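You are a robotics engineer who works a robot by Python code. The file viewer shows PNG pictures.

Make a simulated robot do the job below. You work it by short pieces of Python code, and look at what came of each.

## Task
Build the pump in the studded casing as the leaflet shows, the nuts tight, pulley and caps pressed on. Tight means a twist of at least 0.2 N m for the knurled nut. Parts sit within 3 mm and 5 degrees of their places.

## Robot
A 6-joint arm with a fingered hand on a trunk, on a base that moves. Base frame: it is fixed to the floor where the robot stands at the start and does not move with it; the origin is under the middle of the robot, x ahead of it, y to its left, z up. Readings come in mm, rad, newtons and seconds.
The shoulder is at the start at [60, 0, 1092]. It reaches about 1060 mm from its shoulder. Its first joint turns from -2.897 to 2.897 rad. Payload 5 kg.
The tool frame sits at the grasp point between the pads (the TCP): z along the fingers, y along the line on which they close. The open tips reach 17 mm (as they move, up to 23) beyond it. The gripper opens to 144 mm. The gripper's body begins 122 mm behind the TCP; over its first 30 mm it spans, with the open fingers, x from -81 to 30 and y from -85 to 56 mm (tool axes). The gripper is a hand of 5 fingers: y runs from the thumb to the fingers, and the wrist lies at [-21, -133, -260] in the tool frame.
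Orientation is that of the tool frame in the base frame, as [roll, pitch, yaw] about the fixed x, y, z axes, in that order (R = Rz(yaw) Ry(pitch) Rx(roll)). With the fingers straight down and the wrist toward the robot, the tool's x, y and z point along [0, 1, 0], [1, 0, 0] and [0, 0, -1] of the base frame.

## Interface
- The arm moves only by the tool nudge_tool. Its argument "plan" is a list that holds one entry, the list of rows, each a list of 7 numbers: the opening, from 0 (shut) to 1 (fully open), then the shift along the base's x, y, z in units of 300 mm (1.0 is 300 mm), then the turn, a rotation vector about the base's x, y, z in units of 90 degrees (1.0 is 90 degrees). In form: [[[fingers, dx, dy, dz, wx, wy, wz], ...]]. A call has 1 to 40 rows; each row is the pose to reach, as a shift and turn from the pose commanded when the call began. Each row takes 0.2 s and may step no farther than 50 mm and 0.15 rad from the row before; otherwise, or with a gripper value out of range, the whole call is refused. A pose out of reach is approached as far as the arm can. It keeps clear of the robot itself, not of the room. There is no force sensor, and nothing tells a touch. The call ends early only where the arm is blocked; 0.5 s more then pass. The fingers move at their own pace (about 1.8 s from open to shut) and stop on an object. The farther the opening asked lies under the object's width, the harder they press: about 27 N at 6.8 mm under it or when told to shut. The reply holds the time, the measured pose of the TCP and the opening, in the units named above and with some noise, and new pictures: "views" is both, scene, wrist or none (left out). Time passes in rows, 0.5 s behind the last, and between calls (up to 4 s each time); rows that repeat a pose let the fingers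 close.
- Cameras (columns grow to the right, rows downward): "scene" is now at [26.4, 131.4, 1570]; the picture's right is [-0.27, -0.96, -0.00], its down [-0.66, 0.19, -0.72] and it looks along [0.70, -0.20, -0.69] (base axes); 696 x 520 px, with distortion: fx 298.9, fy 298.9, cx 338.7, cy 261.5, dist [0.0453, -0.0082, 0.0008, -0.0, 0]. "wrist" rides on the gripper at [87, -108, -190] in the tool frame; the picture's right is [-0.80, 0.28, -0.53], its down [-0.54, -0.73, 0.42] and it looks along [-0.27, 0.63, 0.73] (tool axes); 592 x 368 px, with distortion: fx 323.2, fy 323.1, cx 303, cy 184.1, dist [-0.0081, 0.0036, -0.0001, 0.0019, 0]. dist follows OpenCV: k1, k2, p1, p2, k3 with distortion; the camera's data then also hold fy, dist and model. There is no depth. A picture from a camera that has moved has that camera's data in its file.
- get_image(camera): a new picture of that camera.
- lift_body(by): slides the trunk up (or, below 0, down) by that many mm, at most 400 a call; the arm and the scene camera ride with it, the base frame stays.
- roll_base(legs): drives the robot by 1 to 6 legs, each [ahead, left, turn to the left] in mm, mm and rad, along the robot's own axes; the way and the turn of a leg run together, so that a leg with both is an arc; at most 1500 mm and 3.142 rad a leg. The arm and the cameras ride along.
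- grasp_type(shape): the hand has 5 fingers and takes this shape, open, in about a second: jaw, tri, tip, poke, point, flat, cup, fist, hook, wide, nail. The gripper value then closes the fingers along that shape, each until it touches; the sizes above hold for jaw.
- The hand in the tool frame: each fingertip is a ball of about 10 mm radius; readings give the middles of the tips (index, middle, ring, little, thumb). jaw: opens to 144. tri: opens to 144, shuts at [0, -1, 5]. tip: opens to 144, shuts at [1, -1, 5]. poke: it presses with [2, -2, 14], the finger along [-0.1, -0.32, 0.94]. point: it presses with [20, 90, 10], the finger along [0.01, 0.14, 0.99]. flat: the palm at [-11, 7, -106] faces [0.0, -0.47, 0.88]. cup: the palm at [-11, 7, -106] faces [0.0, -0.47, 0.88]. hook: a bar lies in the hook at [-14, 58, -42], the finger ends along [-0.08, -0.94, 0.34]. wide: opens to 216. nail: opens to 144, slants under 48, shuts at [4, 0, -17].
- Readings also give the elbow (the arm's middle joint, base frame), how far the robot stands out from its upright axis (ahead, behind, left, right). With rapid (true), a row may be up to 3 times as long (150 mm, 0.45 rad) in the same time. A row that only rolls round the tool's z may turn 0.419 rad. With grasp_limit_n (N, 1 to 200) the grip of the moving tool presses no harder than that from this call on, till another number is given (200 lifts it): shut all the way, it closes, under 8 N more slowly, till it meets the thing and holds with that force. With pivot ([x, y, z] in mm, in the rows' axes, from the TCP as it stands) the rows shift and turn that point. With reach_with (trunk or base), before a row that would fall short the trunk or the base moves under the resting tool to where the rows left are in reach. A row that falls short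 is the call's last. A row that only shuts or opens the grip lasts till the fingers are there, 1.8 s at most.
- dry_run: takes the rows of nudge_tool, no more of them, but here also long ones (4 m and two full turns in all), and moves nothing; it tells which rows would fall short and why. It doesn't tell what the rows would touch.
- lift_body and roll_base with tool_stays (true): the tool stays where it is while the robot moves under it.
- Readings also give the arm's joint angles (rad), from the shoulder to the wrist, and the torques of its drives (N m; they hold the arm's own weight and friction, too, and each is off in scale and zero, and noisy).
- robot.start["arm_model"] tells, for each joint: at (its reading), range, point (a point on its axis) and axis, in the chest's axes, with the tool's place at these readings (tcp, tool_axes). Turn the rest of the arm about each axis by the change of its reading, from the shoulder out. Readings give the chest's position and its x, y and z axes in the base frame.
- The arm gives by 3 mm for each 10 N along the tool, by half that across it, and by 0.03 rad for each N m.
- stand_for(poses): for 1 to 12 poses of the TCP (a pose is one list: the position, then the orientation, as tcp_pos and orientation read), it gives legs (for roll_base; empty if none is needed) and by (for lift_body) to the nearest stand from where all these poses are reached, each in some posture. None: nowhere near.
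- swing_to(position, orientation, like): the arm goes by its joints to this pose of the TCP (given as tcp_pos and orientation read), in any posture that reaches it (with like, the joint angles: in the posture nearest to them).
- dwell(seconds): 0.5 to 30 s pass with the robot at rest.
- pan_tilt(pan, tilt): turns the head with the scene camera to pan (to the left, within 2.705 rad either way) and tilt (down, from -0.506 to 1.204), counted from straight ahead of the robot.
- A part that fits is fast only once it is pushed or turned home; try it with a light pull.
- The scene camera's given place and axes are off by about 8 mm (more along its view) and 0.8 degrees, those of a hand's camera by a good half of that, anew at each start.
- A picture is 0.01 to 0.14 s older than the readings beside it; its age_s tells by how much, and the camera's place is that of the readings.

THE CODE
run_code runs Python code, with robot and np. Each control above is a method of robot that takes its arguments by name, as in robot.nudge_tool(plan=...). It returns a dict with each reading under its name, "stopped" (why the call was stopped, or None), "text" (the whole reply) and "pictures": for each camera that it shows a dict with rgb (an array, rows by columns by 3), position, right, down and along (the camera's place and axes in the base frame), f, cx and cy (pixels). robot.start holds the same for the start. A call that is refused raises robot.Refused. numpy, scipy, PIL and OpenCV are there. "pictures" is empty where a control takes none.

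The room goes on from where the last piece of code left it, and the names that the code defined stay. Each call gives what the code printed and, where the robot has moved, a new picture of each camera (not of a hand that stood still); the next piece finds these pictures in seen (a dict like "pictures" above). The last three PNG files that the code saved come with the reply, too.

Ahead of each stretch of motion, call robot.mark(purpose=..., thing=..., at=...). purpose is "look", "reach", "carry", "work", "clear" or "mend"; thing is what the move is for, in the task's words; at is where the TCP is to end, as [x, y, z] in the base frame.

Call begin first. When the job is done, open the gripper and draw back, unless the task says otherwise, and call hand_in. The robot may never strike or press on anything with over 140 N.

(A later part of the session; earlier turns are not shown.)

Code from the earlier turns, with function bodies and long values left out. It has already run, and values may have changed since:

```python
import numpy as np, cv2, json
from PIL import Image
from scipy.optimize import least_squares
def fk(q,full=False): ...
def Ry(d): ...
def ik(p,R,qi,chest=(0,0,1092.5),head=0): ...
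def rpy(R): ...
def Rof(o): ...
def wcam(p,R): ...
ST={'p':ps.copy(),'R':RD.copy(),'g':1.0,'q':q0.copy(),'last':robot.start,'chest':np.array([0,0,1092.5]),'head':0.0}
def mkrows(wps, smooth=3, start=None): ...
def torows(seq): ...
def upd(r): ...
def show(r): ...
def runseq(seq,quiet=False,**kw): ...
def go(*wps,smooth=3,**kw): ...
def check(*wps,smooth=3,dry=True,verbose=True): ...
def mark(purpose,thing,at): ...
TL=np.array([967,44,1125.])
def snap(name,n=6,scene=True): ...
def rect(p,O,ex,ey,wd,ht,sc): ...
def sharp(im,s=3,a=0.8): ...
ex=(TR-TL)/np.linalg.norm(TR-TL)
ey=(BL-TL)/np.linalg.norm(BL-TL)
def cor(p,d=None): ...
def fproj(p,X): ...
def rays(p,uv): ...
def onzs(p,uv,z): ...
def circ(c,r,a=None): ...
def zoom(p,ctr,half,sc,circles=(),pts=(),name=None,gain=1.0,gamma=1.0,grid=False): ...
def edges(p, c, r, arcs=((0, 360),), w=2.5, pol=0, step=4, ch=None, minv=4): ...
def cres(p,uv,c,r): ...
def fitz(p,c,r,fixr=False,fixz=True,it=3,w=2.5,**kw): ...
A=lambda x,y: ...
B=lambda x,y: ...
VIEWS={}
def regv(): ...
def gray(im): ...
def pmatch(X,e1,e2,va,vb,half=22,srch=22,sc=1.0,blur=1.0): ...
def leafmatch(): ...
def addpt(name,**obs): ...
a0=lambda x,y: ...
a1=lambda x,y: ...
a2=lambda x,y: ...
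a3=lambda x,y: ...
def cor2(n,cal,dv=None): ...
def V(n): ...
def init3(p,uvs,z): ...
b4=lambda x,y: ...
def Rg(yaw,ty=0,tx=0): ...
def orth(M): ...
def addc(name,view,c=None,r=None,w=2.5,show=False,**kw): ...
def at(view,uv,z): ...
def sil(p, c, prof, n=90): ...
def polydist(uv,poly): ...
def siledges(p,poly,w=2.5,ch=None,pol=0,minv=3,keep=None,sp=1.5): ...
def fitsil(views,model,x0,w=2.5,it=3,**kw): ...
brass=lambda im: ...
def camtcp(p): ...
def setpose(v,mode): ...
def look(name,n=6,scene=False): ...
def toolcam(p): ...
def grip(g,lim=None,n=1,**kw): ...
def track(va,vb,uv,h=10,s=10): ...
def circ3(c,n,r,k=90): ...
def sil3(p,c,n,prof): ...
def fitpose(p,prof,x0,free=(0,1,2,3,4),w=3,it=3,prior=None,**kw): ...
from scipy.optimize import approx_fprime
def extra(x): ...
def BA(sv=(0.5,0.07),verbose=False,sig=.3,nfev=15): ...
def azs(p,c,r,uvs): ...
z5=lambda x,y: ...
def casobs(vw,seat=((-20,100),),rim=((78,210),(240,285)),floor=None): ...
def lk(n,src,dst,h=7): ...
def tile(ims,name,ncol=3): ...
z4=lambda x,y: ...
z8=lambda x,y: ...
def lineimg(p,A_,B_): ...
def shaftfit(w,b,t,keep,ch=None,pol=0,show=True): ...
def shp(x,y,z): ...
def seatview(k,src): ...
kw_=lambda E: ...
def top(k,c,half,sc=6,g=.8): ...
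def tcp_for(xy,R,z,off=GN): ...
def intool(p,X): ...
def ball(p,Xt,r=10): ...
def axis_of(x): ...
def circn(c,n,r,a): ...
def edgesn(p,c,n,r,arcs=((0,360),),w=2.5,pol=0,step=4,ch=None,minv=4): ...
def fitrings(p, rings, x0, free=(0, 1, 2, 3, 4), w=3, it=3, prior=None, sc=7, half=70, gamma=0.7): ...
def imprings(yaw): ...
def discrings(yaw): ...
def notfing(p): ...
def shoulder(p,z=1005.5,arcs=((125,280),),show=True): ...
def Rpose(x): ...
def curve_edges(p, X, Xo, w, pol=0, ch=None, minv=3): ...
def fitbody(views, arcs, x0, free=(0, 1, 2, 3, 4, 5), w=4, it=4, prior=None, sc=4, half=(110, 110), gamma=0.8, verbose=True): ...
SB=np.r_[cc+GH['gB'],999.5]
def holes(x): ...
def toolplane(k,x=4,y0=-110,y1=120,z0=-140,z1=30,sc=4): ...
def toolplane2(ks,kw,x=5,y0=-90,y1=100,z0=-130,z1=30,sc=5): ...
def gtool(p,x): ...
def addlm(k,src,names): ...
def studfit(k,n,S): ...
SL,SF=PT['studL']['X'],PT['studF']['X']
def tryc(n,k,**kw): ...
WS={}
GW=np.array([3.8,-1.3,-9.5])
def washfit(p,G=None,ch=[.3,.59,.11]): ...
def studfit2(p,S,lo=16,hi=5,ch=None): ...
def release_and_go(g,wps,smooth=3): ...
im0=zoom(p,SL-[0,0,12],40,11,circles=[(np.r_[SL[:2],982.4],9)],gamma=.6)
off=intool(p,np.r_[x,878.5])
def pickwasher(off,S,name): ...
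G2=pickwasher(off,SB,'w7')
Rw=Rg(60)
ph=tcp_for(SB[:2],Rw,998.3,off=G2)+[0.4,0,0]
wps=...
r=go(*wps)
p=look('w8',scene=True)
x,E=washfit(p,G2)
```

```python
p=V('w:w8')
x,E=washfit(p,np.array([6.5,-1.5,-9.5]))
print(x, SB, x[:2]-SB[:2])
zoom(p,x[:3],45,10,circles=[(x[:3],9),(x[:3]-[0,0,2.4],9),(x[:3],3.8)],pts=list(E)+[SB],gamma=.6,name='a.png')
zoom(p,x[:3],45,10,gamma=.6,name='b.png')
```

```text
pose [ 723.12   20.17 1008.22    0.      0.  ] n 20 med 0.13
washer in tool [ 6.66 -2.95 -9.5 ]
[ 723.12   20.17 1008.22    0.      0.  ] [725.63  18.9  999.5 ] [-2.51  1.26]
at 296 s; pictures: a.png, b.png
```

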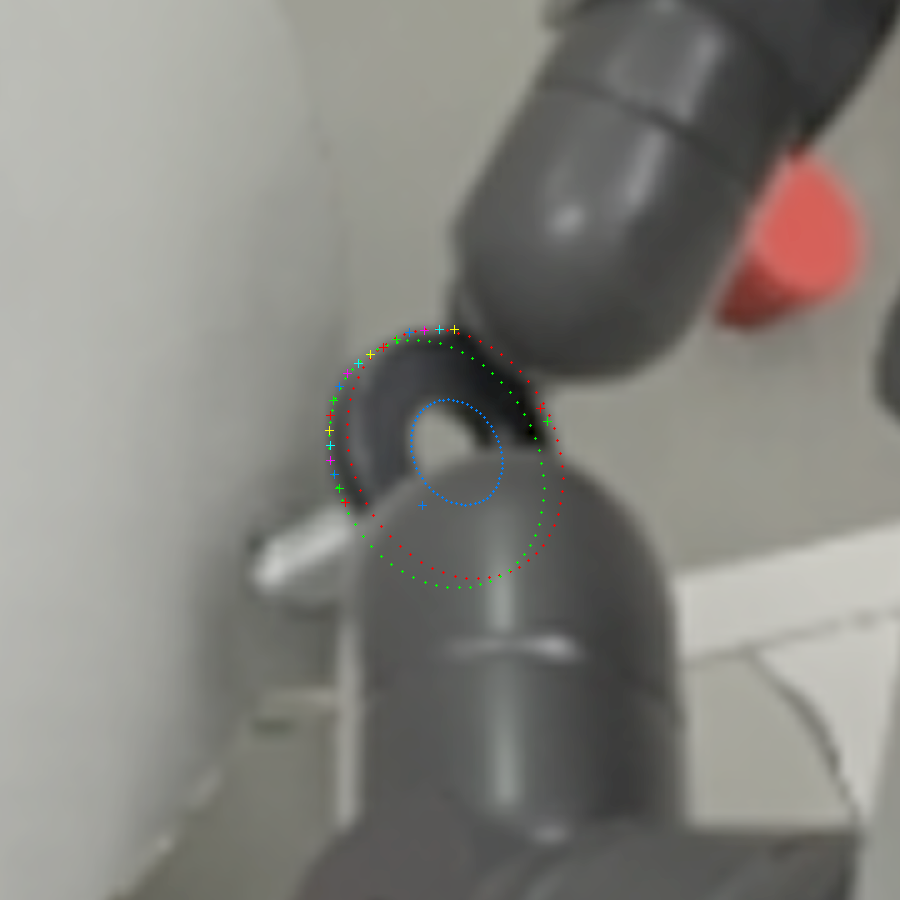

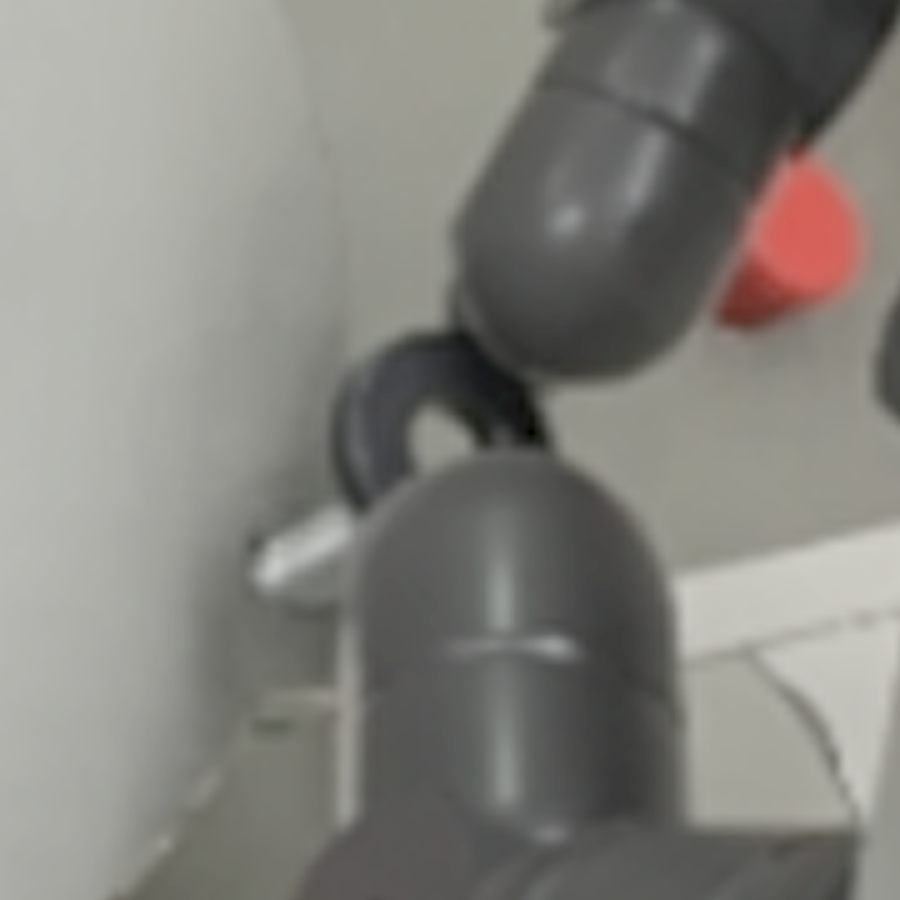

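```python
ct=fproj(p,p['tp']+p['tR']@(p['tips'][4]+[0,0,-3]));ci=fproj(p,p['tp']+p['tR']@(p['tips'][0]+[0,0,-3]))
# manual silhouette points (zoom 10, half 45)
u,v=fproj(p,x[:3]);x0=int(round(u-45));y0=int(round(v-45))
man=np.array([(455,329),(430,330),(400,338),(372,352),(348,375),(334,403),(330,435),(334,470),(345,500),(355,514),(535,393),(545,420),(552,445)],float)
M=(man+0.5)/10-0.5+[x0,y0]
hole=np.array([(432,402),(415,415),(409,440),(412,465),(455,403),(480,415),(498,440)],float);Hh=(hole+0.5)/10-0.5+[x0,y0]
def res(y):
    c=p['tp']+p['tR']@y[:3]; ax=p['tR']@np.array([np.sin(y[3]),0,-np.cos(y[3])])
    S=sil3(p,c,ax,[(9,0),(9,-2.4)])
    return np.r_[polydist(M,S),(y[1]+2.85)/0.5]
s=least_squares(res,[6.6,-2.9,-9.5,0.],jac=lambda y:approx_fprime(y,res,1e-3));print(s.x,np.degrees(s.x[3]),s.fun)
y=s.x;c=p['tp']+p['tR']@y[:3]; ax=p['tR']@np.array([np.sin(y[3]),0,-np.cos(y[3])]);print(c,ax)
e1=np.cross(ax,[0,1,0]);e1/=np.linalg.norm(e1);e2=np.cross(ax,e1)
pts=[c+dz*ax+r*(np.cos(a)*e1+np.sin(a)*e2) for r,dz in((9,0),(3.6,0),(3.6,-2.4)) for a in np.radians(np.arange(0,360,15))]
zoom(p,x[:3],45,10,pts=pts,gamma=.5,name='a.png')
```

```text
[ 6.54 -2.84 -9.29 -0.07] -4.1483903749916635 [ 0.17 -0.18 -0.18 -0.13  0.04  0.22  0.17  0.1  -0.07 -0.37  0.19 -0.09 -0.16  0.02]
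[ 723.28   20.2  1008.  ] [ 0.06 -0.04  1.  ]
at 296 s; pictures: a.png
```

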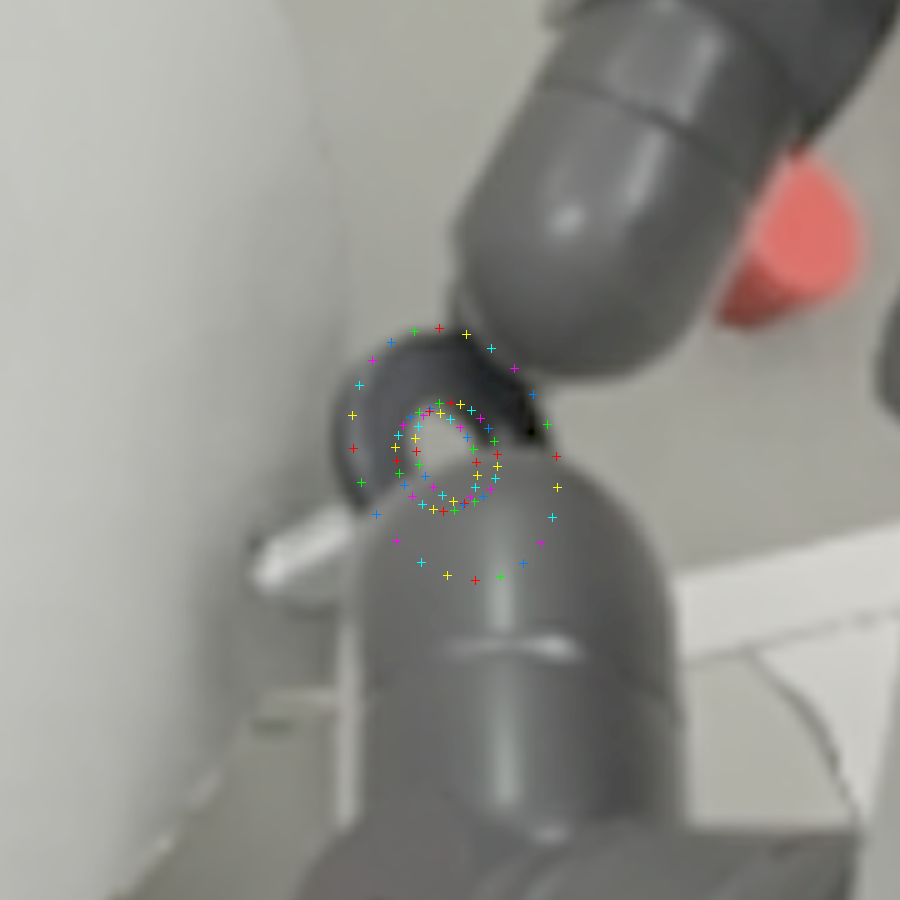

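```python
pt=ST['p']+[2.6,-1.4,0]
mark('carry','dark washer',[pt[0],pt[1],977.5])
r=go((pt-[0,0,3],None,None,5),(pt-[0,0,4.5],None,None,3),(np.r_[pt[:2],987],None,None,3),(np.r_[pt[:2],977.5],None,None,4.5),smooth=1)
print(r['fingertips'],r['joint torques'])
p=look('w9');x,E=washfit(p,np.array([6.7,-2.9,-9.5]))
zoom(p,x[:3],45,10,circles=[(x[:3],9),(x[:3]-[0,0,2.4],9),(x[:3],3.8)],pts=[SB],gamma=.6,name='a.png')
```

```text
t 297.4 stop None tcp [732.6  18.1 975.4] err [-0.16  0.82 -2.1 ] rerr [ 0.21  0.07 -0.34] gap 6.2 q [ 0.17  0.62  0.    1.34  0.37  1.24 -1.88] tq [  0.48 -28.86   0.11 -13.09   2.32   0.76  -0.05]
[[4.7, 11.8, -15.3], [-12.3, -4.8, -76.9], [-35.1, -8.6, -87.0], [-51.3, -9.5, -95.8], [3.3, -17.8, -17.5]] [0.48, -28.86, 0.11, -13.09, 2.32, 0.76, -0.05]
w9 given-cmd [0.66 1.38 0.1 ] meas-cmd [-0.16  0.82 -2.1 ] tips [[4.7, 11.8, -15.3], [3.3, -17.8, -17.5]]
pose [725.73  18.88 986.09   0.     0.  ] n 20 med 0.18
washer in tool [ 6.61 -2.9  -9.5 ]
at 297 s; pictures: scene, wrist, a.png
```

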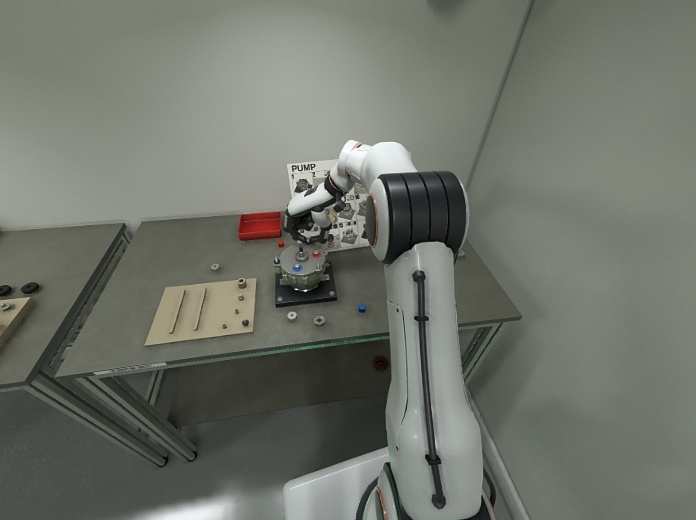

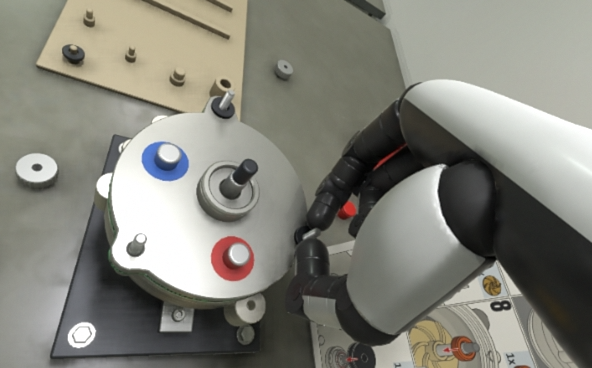

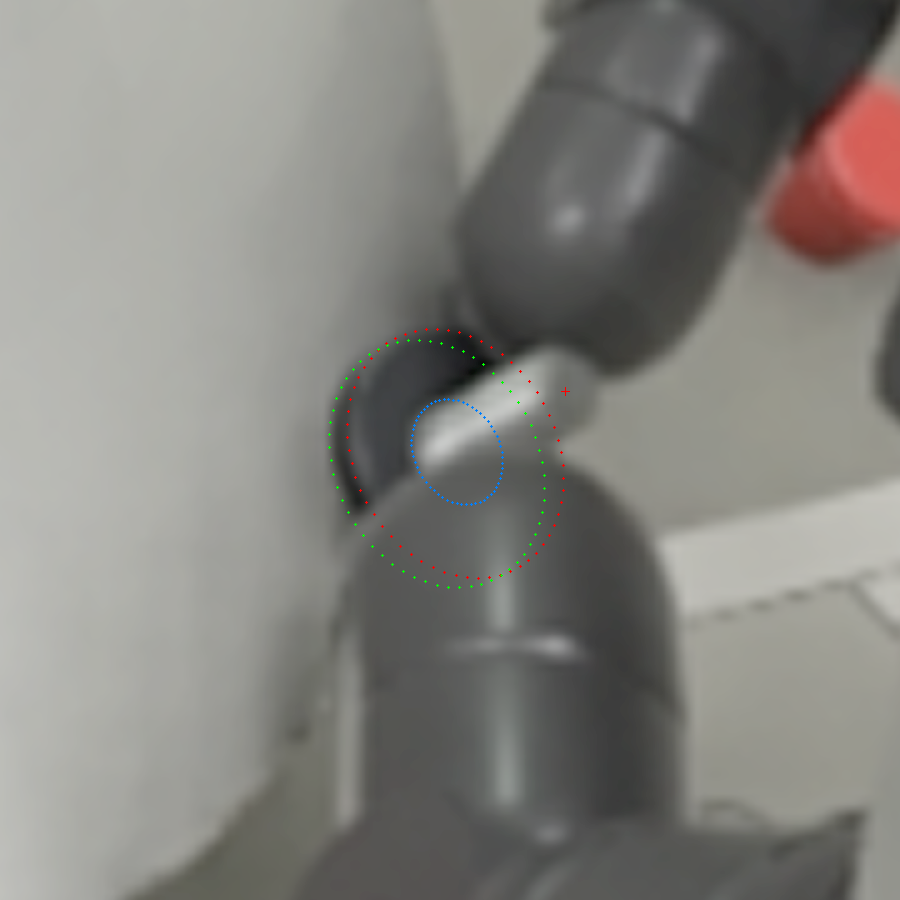

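```python
Rw3=Rg(-5);ph=tcp_for(WS['w3'],Rw3,890,GW);print(ph,GW)
p0=ST['p'].copy()
wps=[(p0+[0,0,32],None,None,16),(np.r_[p0[:2],1038],None,None,28),(np.r_[ph[:2]+[15,-25],1030],Rg(0),0.2,42),(ph+[0,0,35],Rw3,0.2,40),(ph,Rw3,0.2,18)]
Q=check(*wps)
print(Q[:,5])
RF=Rg(0);pF=tcp_for(SF,RF,998.3,GW);print(pF)
print(ik(pF,RF,Q[-1],ST['chest'],ST['head']))
```

```text
[569.8  228.08 890.  ] [ 3.8 -1.3 -9.5]
rows 19 maxerr 214.0 qend [-0.85  0.83  0.    2.57  1.03 -1.42  1.06] min|q6| 0.01 maxdq [1.36 0.39 0.   0.52 0.9  1.32 2.69]
every row is in reach
fingertips at the last pose, as now bent (base frame): [[582.0, 232.0, 905.0], [563.0, 217.0, 967.0], [558.0, 194.0, 977.0], [555.0, 178.0, 986.0], [552.0, 233.0, 907.0]]
[-0.08  0.05  0.11  0.03  0.05  0.05  0.01 -0.04 -0.09 -0.14 -0.21 -0.29 -0.46 -0.8  -1.18 -1.33 -1.39 -1.41 -1.42]
[619.92   8.95 998.3 ]
(array([-0.21,  0.23,  0.  ,  1.82, -0.27,  0.1 ,  0.52]), np.float64(130.36953381830338))
at 297 s; pictures: scene, wrist
```

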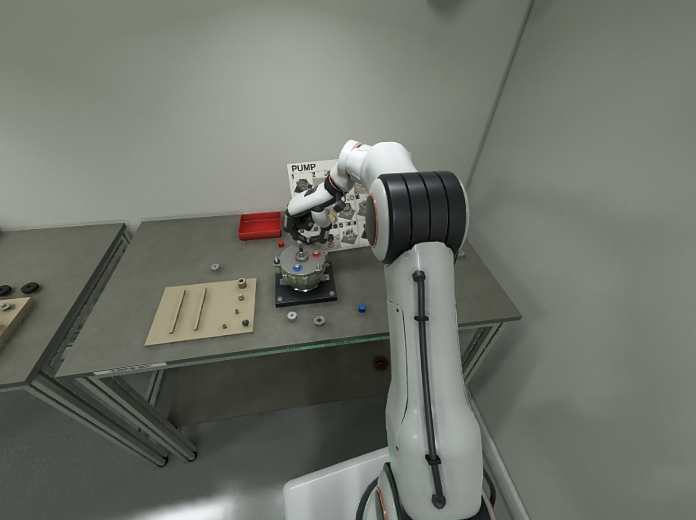

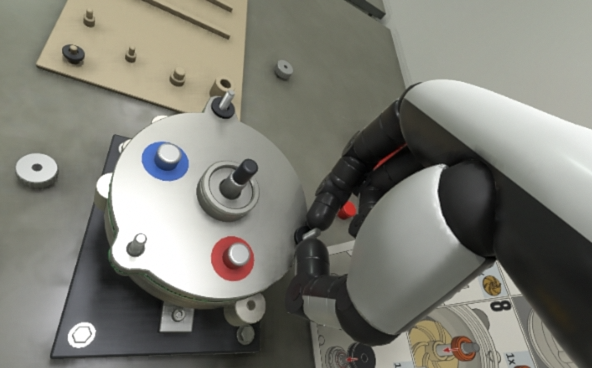

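```python
pts=np.array(robot.start['arm_model']['point'],float)
import types,builtins
G_=globals();used={}
def names(co):
    s=set(co.co_names)
    for c_ in co.co_consts:
        if isinstance(c_,types.CodeType): s|=names(c_)
    return s
for k_,f_ in list(G_.items()):
    if isinstance(f_,types.FunctionType) and f_.__globals__ is G_:
        for n_ in names(f_.__code__):
            if n_ in G_ and not isinstance(G_[n_],(types.FunctionType,types.ModuleType,type)): used.setdefault(n_,[]).append(k_)
for k_,v_ in used.items(): print(k_,v_[:6])
print(fk(ST['q'])[0]+ST['chest'])
Q=check(*wps);print(Q[:,5]);print(ik(pF,RF,Q[-1],ST['chest'],ST['head']))
```

```text
T ['ray', 'proj', 'ik', 'wcam', 'mkrows', 'torows']
robot ['avgimg', 'runseq', 'check', 'mark']
pts ['fk']
R0m ['fk']
T0 ['fk']
q0 ['fk']
axs ['fk']
qr ['ik']
x ['ik', 'fitz', 'BA', 'fitsil', 'fitpose', 'shaftfit']
idx ['ik']
r_ ['ik', 'res', 'BA', 'siledges', 'fitpose', 'extra']
CAMR ['wcam']
CAMt ['wcam']
W ['wcam']
ST ['mkrows', 'torows', 'upd', 'show', 'runseq', 'check']
LOG ['runseq']
p ['res']
M ['res']
VS ['snap', 'regv']
VW ['snap', 'regv']
CAL ['cor', 'V', 'BA']
items ['regv', 'addpt', 'BA', 'holes']
VIEWS ['regv', 'cor2', 'BA', 'track', 'lk', 'seatview']
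VN ['V', 'BA', 'look', 'seatview']
TL ['leafmatch']
PT ['leafmatch', 'addpt', 'BA', 'lk', 'addlm']
ey ['leafmatch']
ex ['leafmatch']
CI ['BA', 'addc']
NOM ['BA', 'extra']
RD ['Rg']
CAMRn ['camtcp', 'setpose']
CAMtn ['camtcp', 'setpose']
MODE ['look']
ZPRI ['extra']
TIPOBS ['extra']
p0_ ['shp']
e0 ['shp']
cc ['seatview', 'fn', 'shoulder']
AA ['fitrings', 'fitbody']
w ['fn']
E ['fn']
n ['fn']
GH ['holes']
init ['tryc']
GW ['washfit']
[730.92  17.82 976.93]
rows 19 maxerr 0.0 qend [-0.53  0.25  0.    2.14 -1.21  0.47  1.45] min|q6| 0.47 maxdq [0.1  0.1  0.   0.15 0.31 0.17 0.46]
every row is in reach
fingertips at the last pose, as now bent (base frame): [[582.0, 232.0, 905.0], [563.0, 217.0, 967.0], [558.0, 194.0, 977.0], [555.0, 178.0, 986.0], [552.0, 233.0, 907.0]]
[1.25 1.27 1.3  1.33 1.29 1.18 1.   0.84 0.7  0.59 0.53 0.55 0.58 0.59 0.55 0.52 0.49 0.47 0.47]
(array([ 0.03,  0.05,  0.  ,  2.08, -0.06,  0.42, -0.18]), np.float64(4.709049925954605e-13))
at 297 s; pictures: scene, wrist
```

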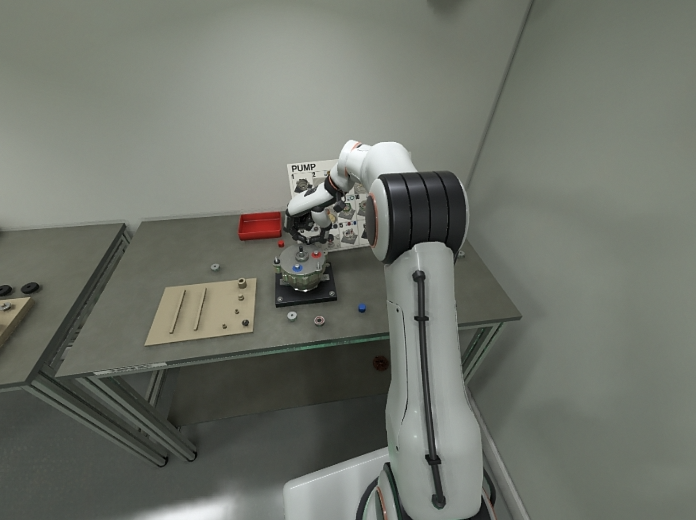

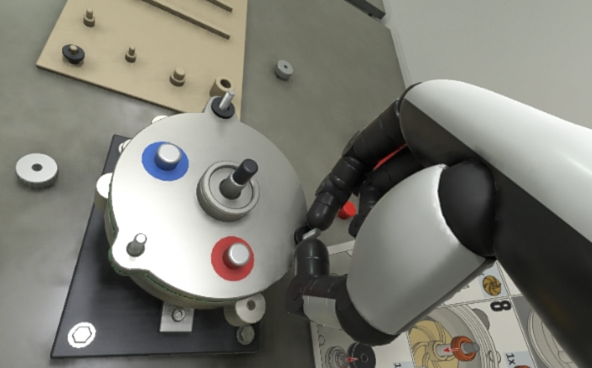

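```python
mark('clear','dark washer',[p0[0],p0[1],1012])
seq=[(ST['p'],ST['R'],0.185)]+mkrows(wps,2,start=(ST['p'],ST['R'],0.185))
r=runseq(seq[:4],grasp_limit_n=200)
mark('reach','dark washer',[ph[0],ph[1],869])
r=runseq(seq[4:])
p=look('w10',scene=True)
w3=np.r_[WS['w3'][:2],878.5]
x,E=fitpose(p,[(9,0),(9,-2.4)],np.r_[w3,0,0],free=(0,1),keep=notfing(p),ch=[.3,.59,.11],pol=1,w=3)
print(intool(p,x[:3]))
zoom(p,x[:3],45,10,circles=[(x[:3],9),(x[:3]-[0,0,2.4],9),(x[:3],3.8)],pts=list(E),gamma=.6,name='a.png')
```

```text
t 299.7 stop None tcp [ 732.7   17.5 1017.2] err [-0.06  0.22  0.58] rerr [ 0.05 -0.1   0.  ] gap 26.7 q [ 0.17  0.59  0.    1.29  0.31  1.32 -1.85] tq [ -0.13 -28.1    0.23 -13.45   2.33   0.67   0.03]
t 303.5 stop None tcp [570.6 229.1 891. ] err [0.8  1.02 1.  ] rerr [0.07 0.14 0.03] gap 27.6 q [-0.53  0.25  0.    2.14 -1.19  0.46  1.43] tq [  0.25 -20.42   0.24 -11.54  -1.16  -0.45   0.04]
w10 given-cmd [-0.25  2.38  0.62] meas-cmd [0.8  1.02 1.  ] tips [[3.0, 24.8, -16.0], [2.8, -24.8, -17.8]]
pose [569.51 232.33 878.5    0.     0.  ] n 32 med 0.11
[ 2.99 -0.82 12.15]
at 303 s; pictures: scene, wrist, a.png
```

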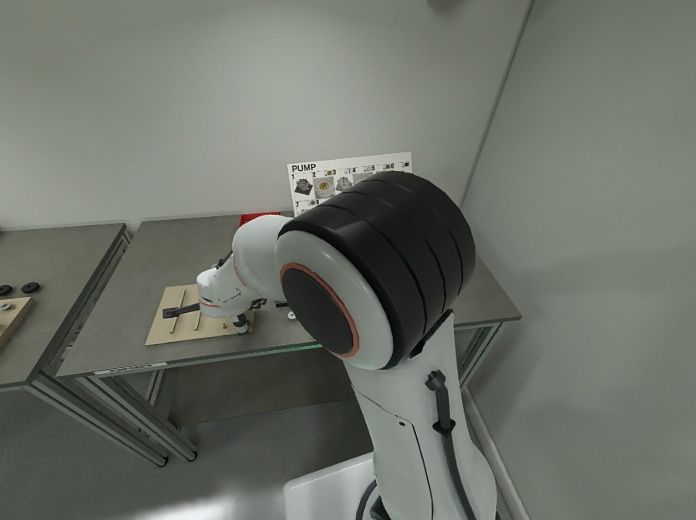

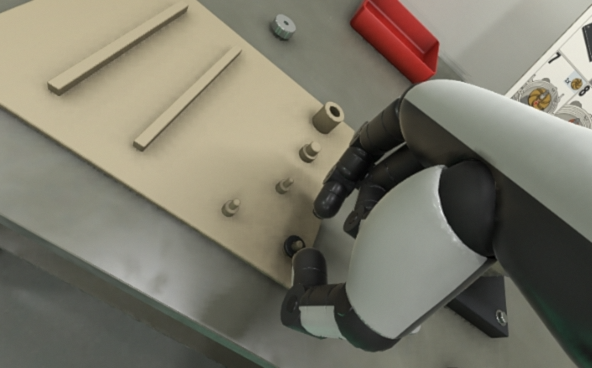

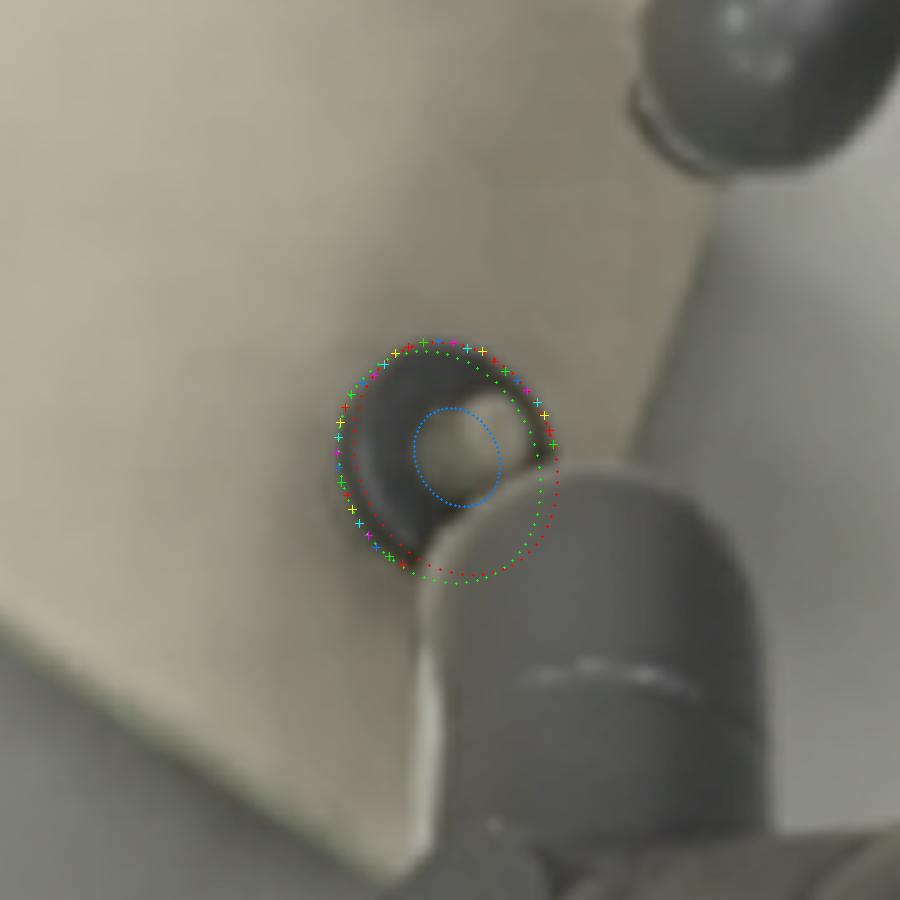

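```python
G3=pickwasher(intool(p,x[:3]),SF,'w11')
```

```text
t 304.6 stop None tcp [569.8 228.  869.1] err [-0.28  0.28 -0.1 ] rerr [0.01 0.15 0.03] gap 25.5 q [-0.53  0.29  0.    2.15 -1.29  0.44  1.56] tq [  0.08 -20.77   0.38 -11.08  -1.14  -0.21   0.  ]
t 306.7 stop None tcp [570.  227.9 869.4] err [-0.08  0.18  0.2 ] rerr [ 0.07  0.14 -0.03] gap 7.4 q [-0.53  0.29  0.    2.15 -1.29  0.44  1.56] tq [  0.34 -20.13   0.19 -11.34  -0.9   -0.51   0.03]
[[5.3, 12.9, -15.0], [-12.5, -4.6, -81.4], [-34.5, -8.2, -90.1], [-52.3, -9.4, -98.1], [2.6, -17.8, -16.8]]
t 308.0 stop None tcp [571.4 229.  885.3] err [1.32 1.28 0.1 ] rerr [ 0.07  0.14 -0.03] gap 7.5 q [-0.53  0.26  0.    2.14 -1.22  0.46  1.46] tq [  0.41 -19.96   0.32 -11.75  -1.03  -0.56   0.  ]
[[5.3, 12.9, -15.0], [-12.5, -4.6, -81.4], [-35.9, -7.8, -90.8], [-51.7, -8.3, -98.3], [3.1, -17.6, -18.1]]
w11 given-cmd [0.44 0.22 0.76] meas-cmd [1.32 1.28 0.1 ] tips [[5.3, 12.9, -15.0], [3.1, -17.6, -18.1]]
pose [569.04 232.89 894.98   0.     0.  ] n 20 med 0.17
washer in tool [ 4.36 -2.17 -9.5 ]
at 308 s; pictures: scene, wrist, a.png
```

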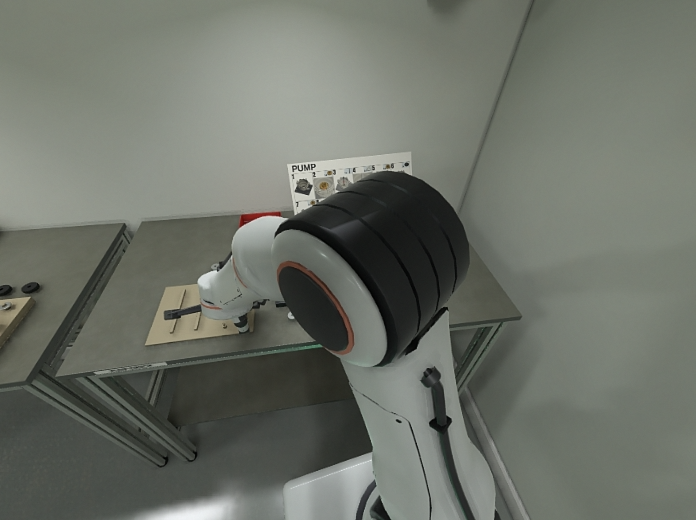

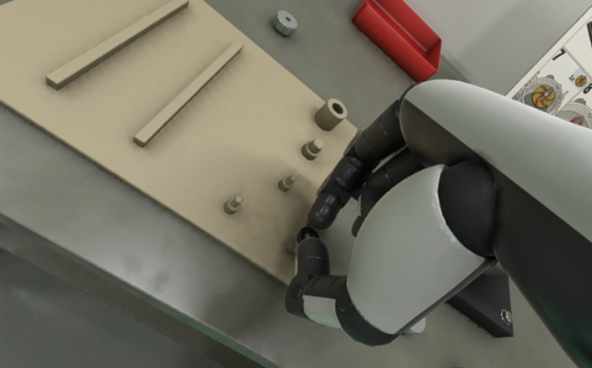

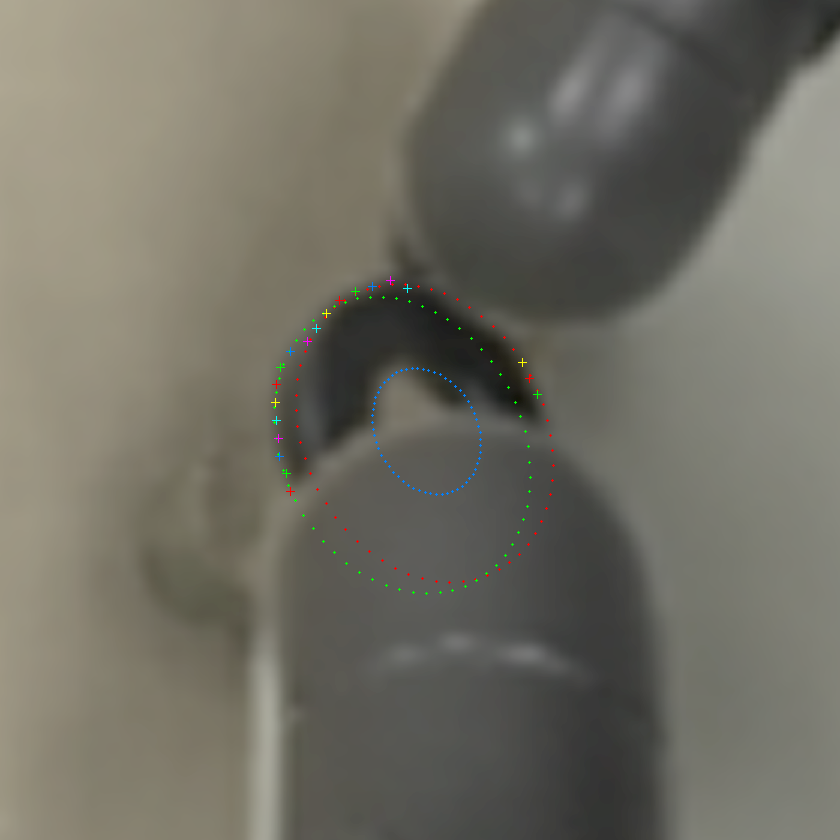

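```python
pF=tcp_for(SF,RF,998.3,G3+[0.6,0,0]);print(pF)
p0=ST['p'].copy()
wps=[(p0+[0,0,20],None,None,15),([568,205,985],None,None,38),([580,110,1014],None,None,40),([pF[0]-8,pF[1]+8,1014],RF,None,36),(pF,RF,None,10)]
Q=check(*wps,dry=False)
mark('carry','dark washer',[pF[0],pF[1],977.5])
r=go(*wps)
p=look('w12');x,E=washfit(p,G3+[0.8,0,0]);print(x[:2]-SF[:2])
zoom(p,x[:3],45,10,circles=[(x[:3],9),(x[:3]-[0,0,2.4],9),(x[:3],3.8)],pts=[SF,SF-[0,0,10],SF-[0,0,19.5]],gamma=.6,name='a.png')
```

```text
[620.79   7.79 998.3 ]
rows 15 maxerr 0.0 qend [ 0.03  0.06  0.    2.08 -0.05  0.42 -0.19] min|q6| 0.42 maxdq [0.09 0.06 0.   0.02 0.17 0.04 0.24]
t 311.5 stop None tcp [620.6   7.5 998.9] err [-0.19 -0.29  0.6 ] rerr [-0.23  0.26  0.07] gap 8.3 q [ 0.03  0.05  0.    2.07 -0.07  0.43 -0.17] tq [  0.43 -19.05   0.51 -13.51   0.11  -3.06  -0.02]
w12 given-cmd [-0.51  0.    0.29] meas-cmd [-0.19 -0.29  0.6 ] tips [[5.3, 12.9, -15.0], [4.4, -18.8, -18.0]]
pose [ 618.32   12.45 1008.15    0.      0.  ] n 20 med 0.12
washer in tool [ 4.77 -2.25 -9.5 ]
[-0.29 -0.9 ]
at 311 s; pictures: scene, wrist, a.png
```

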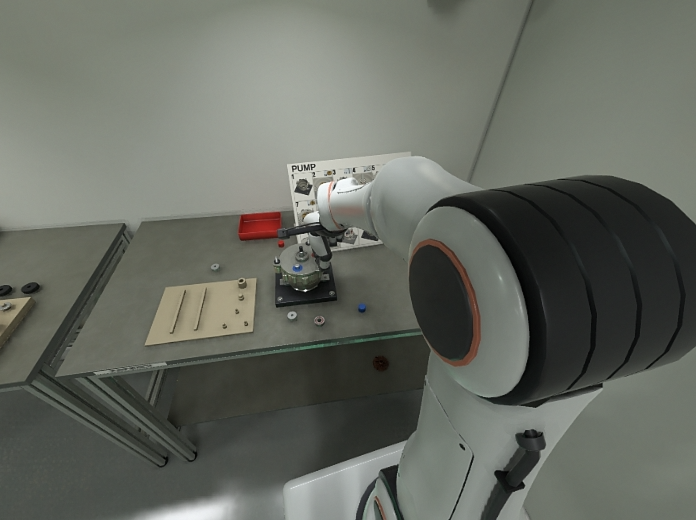

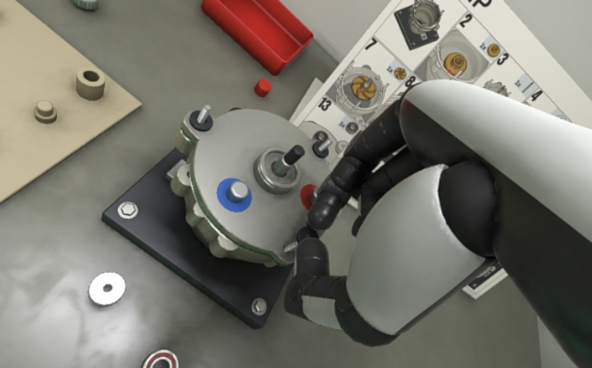

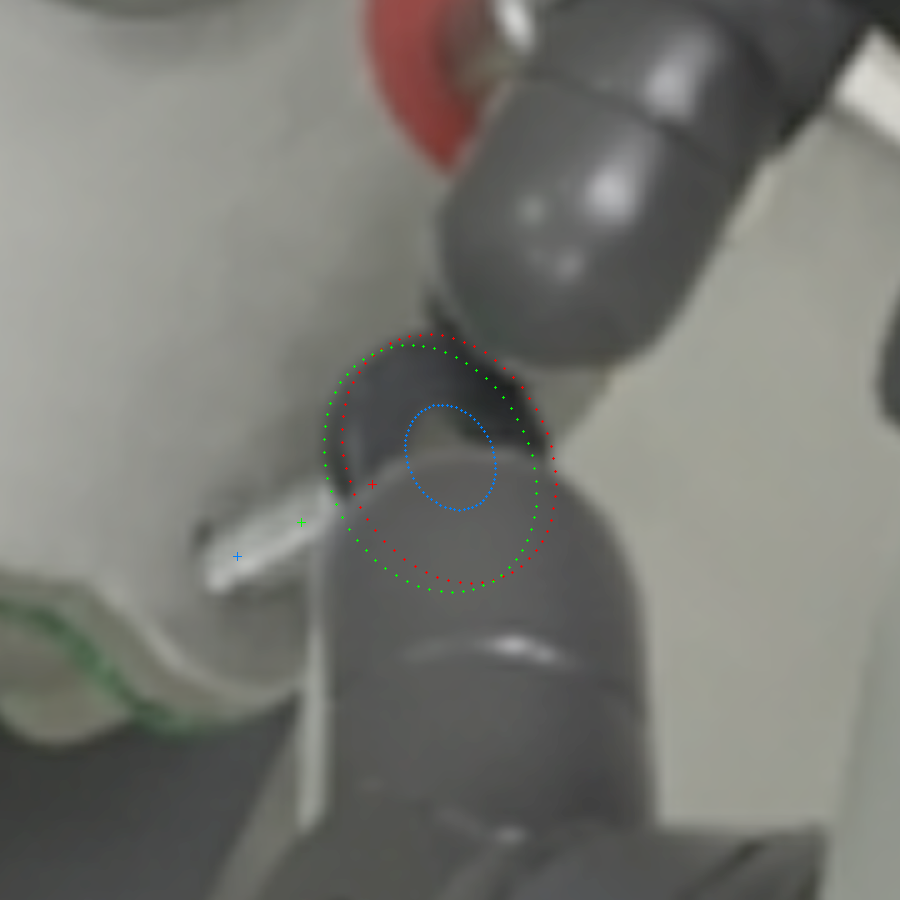

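```python
pt=ST['p']+[0.3,0.8,0]
r=go((pt-[0,0,3],None,None,5),(pt-[0,0,4.5],None,None,3),(np.r_[pt[:2],987],None,None,3),(np.r_[pt[:2],978],None,None,4.5),smooth=1)
print(r['fingertips'],r['joint torques'])
p=look('w13');x,E=washfit(p,np.array([4.8,-2.3,-9.5]))
zoom(p,x[:3],45,10,circles=[(x[:3],9),(x[:3]-[0,0,2.4],9),(x[:3],3.8)],pts=[SF],gamma=.6,name='a.png')
```

```text
t 313.3 stop None tcp [620.1   8.5 977.6] err [-0.99 -0.09 -0.4 ] rerr [-0.23  0.26  0.07] gap 8.2 q [ 0.03  0.08  0.    2.1  -0.05  0.37 -0.16] tq [  0.36 -18.77   0.12 -13.26   0.07  -3.08   0.04]
[[5.3, 12.9, -15.0], [-12.5, -4.6, -81.4], [-35.9, -7.8, -90.8], [-51.7, -8.3, -98.3], [3.4, -18.2, -18.3]] [0.36, -18.77, 0.12, -13.26, 0.07, -3.08, 0.04]
w13 given-cmd [-0.32  0.38 -0.85] meas-cmd [-0.99 -0.09 -0.4 ] tips [[5.3, 12.9, -15.0], [3.4, -18.2, -18.3]]
pose [618.39  12.96 987.06   0.     0.  ] n 16 med 0.13
washer in tool [ 4.28 -2.18 -9.5 ]
at 313 s; pictures: scene, wrist, a.png
```

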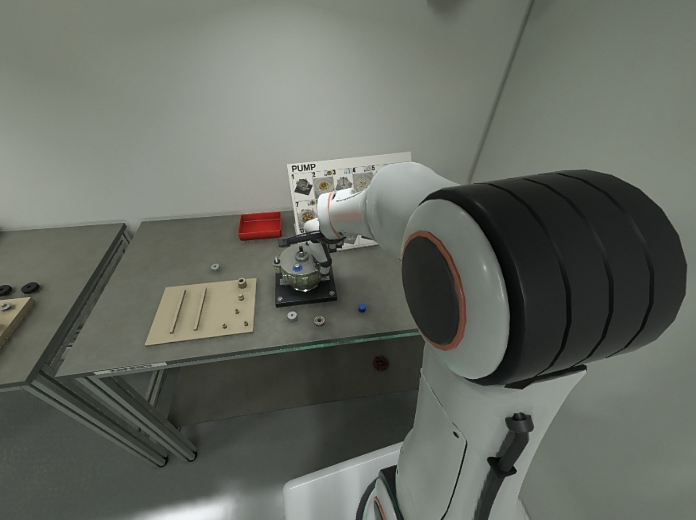

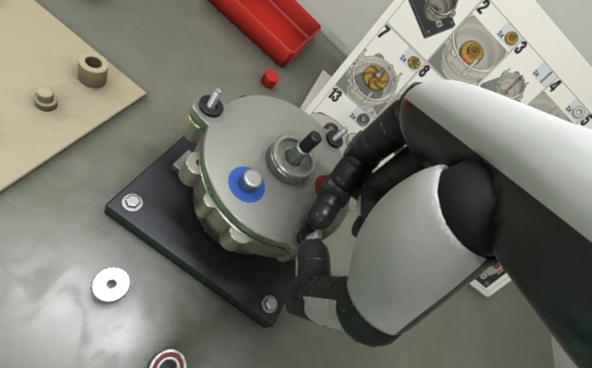

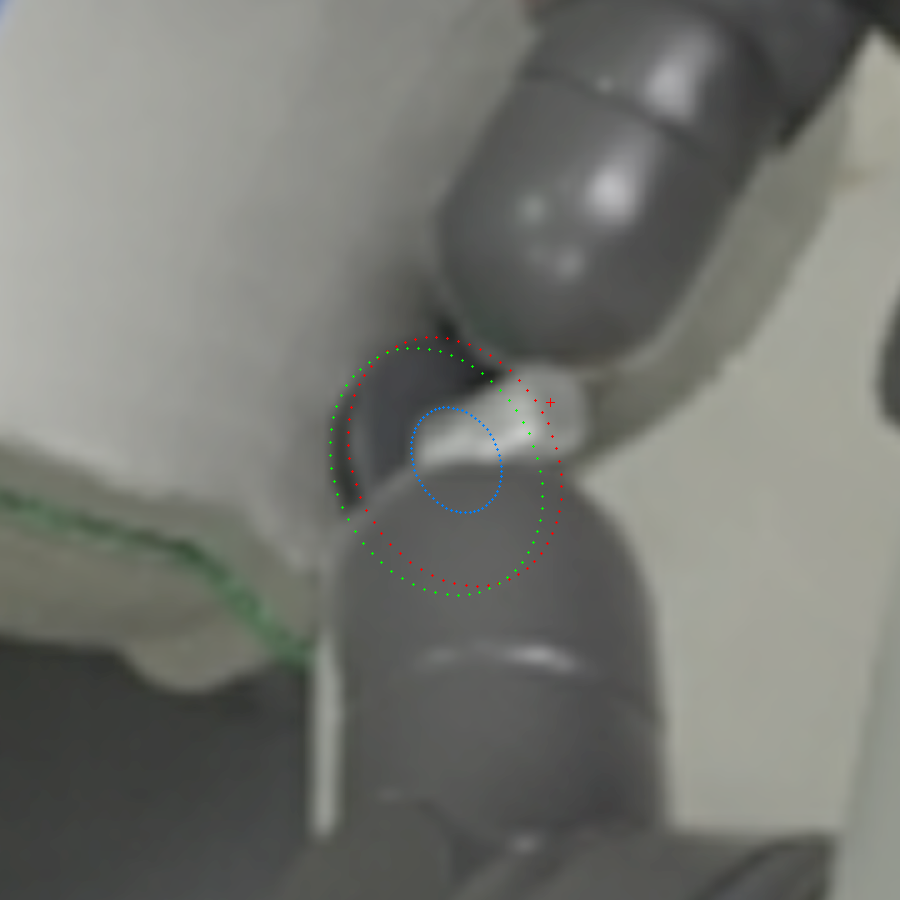

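```python
print(list(VIEWS.keys()))
print(TL,ex,ey)
for nm,S_ in (('F',SF),('L',SL),('B',SB)):
    print(nm)
    for rng in (range(0,141,20),range(0,-141,-20)):
        q=ST['q'].copy()
        for yw in rng:
            R_=Rg(yw);q,e=ik(tcp_for(S_,R_,980,GW),R_,q,ST['chest'])
            print(yw,q[[0,1,3,4,5,6]],round(e,1))
```

```text
['w:0', 'w:leaf1', 'w:tipopen', 'w:cas1', 's:0', 's:leaf1', 's:tipopen', 's:cas1', 'w:bush1', 's:bush1', 'w:bush2', 'w:bush3', 'w:bush4', 'w:bush5', 'w:bush6', 's:bush6', 'w:bush7', 'w:bush8', 'w:bush9', 'w:bush10', 'w:bush11', 'w:bush12', 'w:bush13', 'w:bush14', 'w:bush15', 'w:bush16', 'w:bush17', 'w:bush18', 'w:bush19', 'w:bush20', 'w:bush21', 'w:bush22', 'w:bush23', 'w:bush24', 'w:bush25', 'w:bush26', 'w:bush27', 's:bush27', 'w:bush28', 'w:bush29', 'w:bush30', 's:bush30', 'w:sh1', 'w:sh2', 'w:sh3', 's:sh3', 'w:sh4', 's:sh4', 'w:sh5', 'w:sh6', 'w:sh7', 'w:sh8', 'w:sh9', 'w:sh10', 'w:sh11', 'w:sh12', 's:sh12', 'w:th1', 'w:th2', 'w:th3', 'w:th4', 's:th4', 'w:th5', 'w:th6', 'w:th7', 'w:th8', 's:th8', 'w:th9', 'w:th10', 's:th10', 'w:i1', 'w:i2', 'w:i3', 'w:i4', 'w:i5', 'w:i6', 'w:i7', 'w:i8', 'w:i9', 'w:i10', 's:i10', 'w:i11', 's:i11', 'w:d1', 's:d1', 'w:d2', 'w:d3', 'w:d4', 'w:d5', 'w:d6', 's:d6', 'w:j1', 's:j1', 'w:j2', 'w:j3', 'w:j4', 'w:j5', 'w:j6', 's:j6', 'w:o1', 's:o1', 'w:o2', 'w:o3', 'w:o4', 'w:o5', 's:o5', 'w:g1', 's:g1', 'w:g2', 's:g2', 'w:g3', 'w:g4', 'w:g5', 's:g5', 'w:g6', 's:g6', 'w:g7', 'w:g8', 'w:g9', 'w:g10', 's:g10', 'w:g11', 'w:g12', 's:g12', 'w:c1', 's:c1', 'w:c2', 'w:c3', 'w:c4', 's:c4', 'w:c5', 's:c5', 'w:c6', 's:c6', 'w:c7', 'w:c8', 's:c8', 'w:c9', 's:c9', 'w:w1', 's:w1', 'w:w2a', 'w:w2', 'w:w3', 's:w3', 'w:w4', 'w:w5', 'w:w6', 'w:w7', 'w:w8', 's:w8', 'w:w9', 'w:w10', 's:w10', 'w:w11', 'w:w12', 'w:w13']
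[ 967.   44. 1125.] [-0.05 -1.    0.  ] [-0.52  0.03 -0.86]
F
0 [ 0.03  0.08  2.1  -0.03  0.37 -0.18] 0.0
20 [ 0.13  0.13  2.04  0.51  0.55 -1.13] 0.0
40 [ 0.19  0.22  1.92  0.57  0.84 -1.64] 0.0
60 [ 0.22  0.33  1.77  0.45  1.15 -2.  ] 0.0
80 [ 0.22  0.45  1.59  0.28  1.45 -2.32] 0.0
100 [ 0.19  0.57  1.41  0.07  1.74 -2.63] 0.0
120 [ 0.14  0.68  1.24 -0.18  2.02 -2.98] 0.0
140 [ 0.02  0.64  1.29 -0.3   1.95 -3.  ] 65.4
0 [ 0.03  0.08  2.1  -0.03  0.37 -0.18] 0.0
-20 [-0.08  0.08  2.1  -0.76  0.51  0.8 ] 0.0
-40 [-0.17  0.13  2.03 -1.01  0.81  1.22] 0.0
-60 [-0.24  0.22  1.92 -1.09  1.13  1.43] 0.0
-80 [-0.26  0.34  1.76 -1.11  1.43  1.56] 0.0
-100 [-0.26  0.46  1.59 -1.11  1.72  1.66] 0.0
-120 [-0.23  0.58  1.4  -1.12  2.    1.74] 0.0
-140 [-0.18  0.68  1.23 -1.12  2.25  1.83] 0.0
L
0 [-0.19  0.24  1.9  -0.42  0.45  0.33] 0.0
20 [-0.1   0.26  1.87  0.26  0.47 -0.67] 0.0
40 [-0.03  0.33  1.77  0.5   0.73 -1.34] 0.0
60 [ 0.01  0.44  1.62  0.46  1.04 -1.76] 0.0
80 [ 0.03  0.56  1.42  0.32  1.36 -2.1 ] 0.0
100 [ 0.01  0.7   1.2   0.13  1.7  -2.43] 0.0
120 [-0.02  0.85  0.96 -0.13  2.05 -2.8 ] 0.0
140 [-0.1   0.85  0.94 -0.3   2.13 -3.  ] 39.6
0 [-0.19  0.24  1.9  -0.42  0.45  0.33] 0.0
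-20 [-0.29  0.26  1.86 -0.88  0.68  0.97] 0.0
-40 [-0.36  0.33  1.76 -1.03  0.99  1.26] 0.0
-60 [-0.4   0.44  1.61 -1.1   1.32  1.41] 0.0
-80 [-0.41  0.57  1.42 -1.13  1.65  1.51] 0.0
-100 [-0.39  0.7   1.2  -1.18  1.98  1.57] 0.0
-120 [-0.36  0.85  0.95 -1.27  2.34  1.58] 0.0
-140 [-0.31  1.    0.69 -1.51  2.81  1.46] 0.0
B
0 [ 0.01  0.35  1.75 -0.1   0.47 -0.15] 0.0
20 [ 0.09  0.4   1.68  0.37  0.62 -0.99] 0.0
40 [ 0.15  0.49  1.54  0.45  0.91 -1.51] 0.0
60 [ 0.17  0.61  1.35  0.36  1.24 -1.89] 0.0
80 [ 0.17  0.76  1.1   0.19  1.6  -2.22] 0.0
100 [ 0.15  0.94  0.79 -0.05  2.   -2.59] 0.0
120 [ 0.11  1.09  0.53 -0.35  2.37 -3.  ] 12.3
140 [ 0.02  0.91  0.84 -0.34  2.1  -3.  ] 83.4
0 [ 0.01  0.35  1.75 -0.1   0.47 -0.15] 0.0
-20 [-0.07  0.35  1.74 -0.68  0.59  0.67] 0.0
-40 [-0.15  0.4   1.67 -0.95  0.87  1.08] 0.0
-60 [-0.2   0.5   1.53 -1.06  1.2   1.28] 0.0
-80 [-0.23  0.62  1.33 -1.13  1.55  1.39] 0.0
-100 [-0.23  0.77  1.08 -1.2   1.91  1.44] 0.0
-120 [-0.2   0.96  0.76 -1.36  2.34  1.39] 0.0
-140 [-0.16  1.11  0.49 -1.66  2.86  1.22] 10.3
at 313 s; pictures: none, as the robot has not moved
```

```python
def rect(k,a0,a1,b0,b1,sc=5):
    w_=V(k);A,B=np.meshgrid(np.arange(a0,a1,1/sc),np.arange(b0,b1,1/sc))
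    X=TL+A[...,None]*ex+B[...,None]*ey
    uv=fproj(w_,X.reshape(-1,3)).reshape(A.shape+(2,)).astype(np.float32)
    return cv2.remap(w_['rgb'],uv[...,0],uv[...,1],cv2.INTER_CUBIC)
sc_=[]
for k in VIEWS:
    if k[0]!='w':continue
    try:w_=V(k)
    except Exception as e: continue
    X=TL+390*ex+170*ey;d=X-w_['position']
    if d@w_['along']<50: continue
    uv=fproj(w_,X)
    if 20<uv[0]<572 and 20<uv[1]<348: sc_.append((round(np.linalg.norm(d)),k,uv.round()))
print(sorted(sc_,key=lambda a:a[0])[:30])
Image.fromarray(rect('w:leaf1',0,440,0,310,2.6)).save('a.png')
```

```text
[(375, 'w:leaf1', array([278., 266.])), (375, 'w:tipopen', array([278., 266.])), (597, 'w:w13', array([539., 222.])), (604, 'w:w12', array([524., 226.])), (610, 'w:sh11', array([537., 229.])), (612, 'w:sh10', array([534., 231.])), (614, 'w:sh7', array([527., 235.])), (614, 'w:sh9', array([527., 239.])), (616, 'w:sh8', array([527., 234.])), (617, 'w:sh6', array([524., 234.])), (630, 'w:sh5', array([514., 229.])), (635, 'w:sh12', array([492., 241.])), (640, 'w:sh4', array([501., 232.])), (828, 'w:0', array([354.,  65.]))]
at 313 s; pictures: a.png
```

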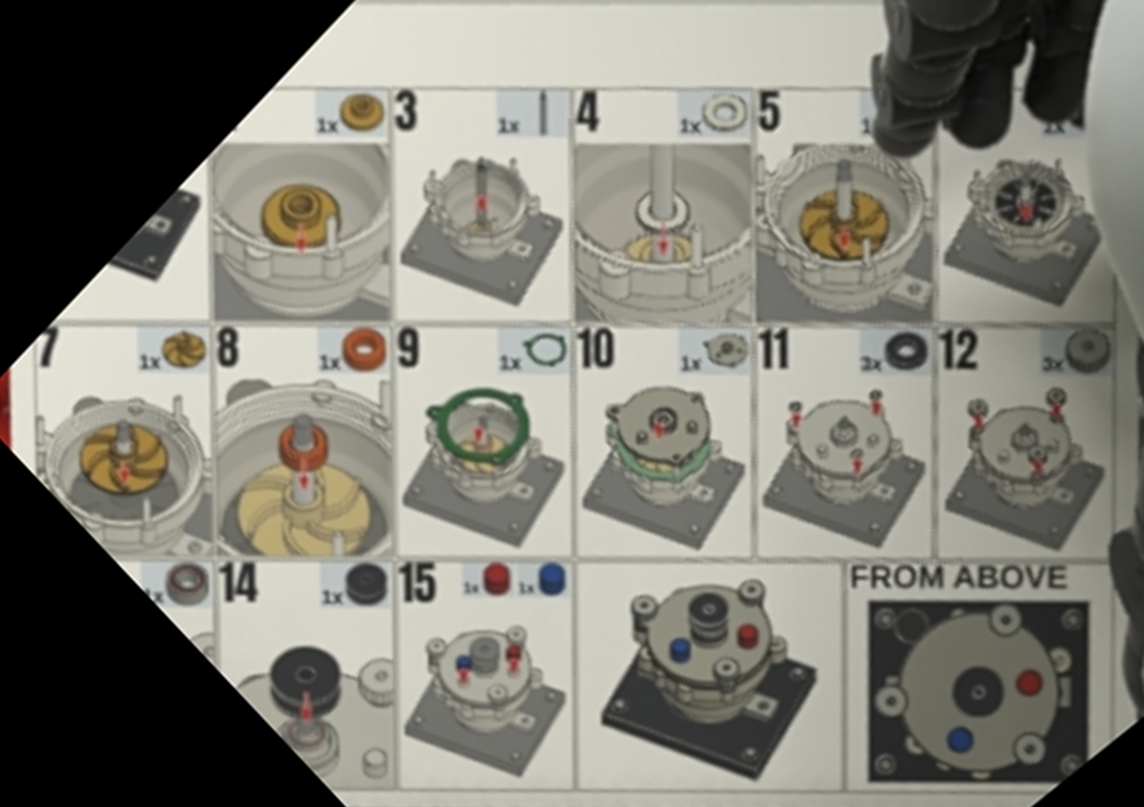

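```python
ims=[]
for k in ['w:w8','w:w9','w:w12','w:w13']:
    w_=V(k);c_=np.array([558,108.2,876.5])
    ims.append(zoom(w_,c_,32,7,circles=[(c_,12.7),(c_-[0,0,14],12.7),(c_,3.15)]))
Image.fromarray(np.vstack([np.hstack(ims[:2]),np.hstack(ims[2:])])).save('a.png')
```

```text
at 313 s; pictures: a.png
```

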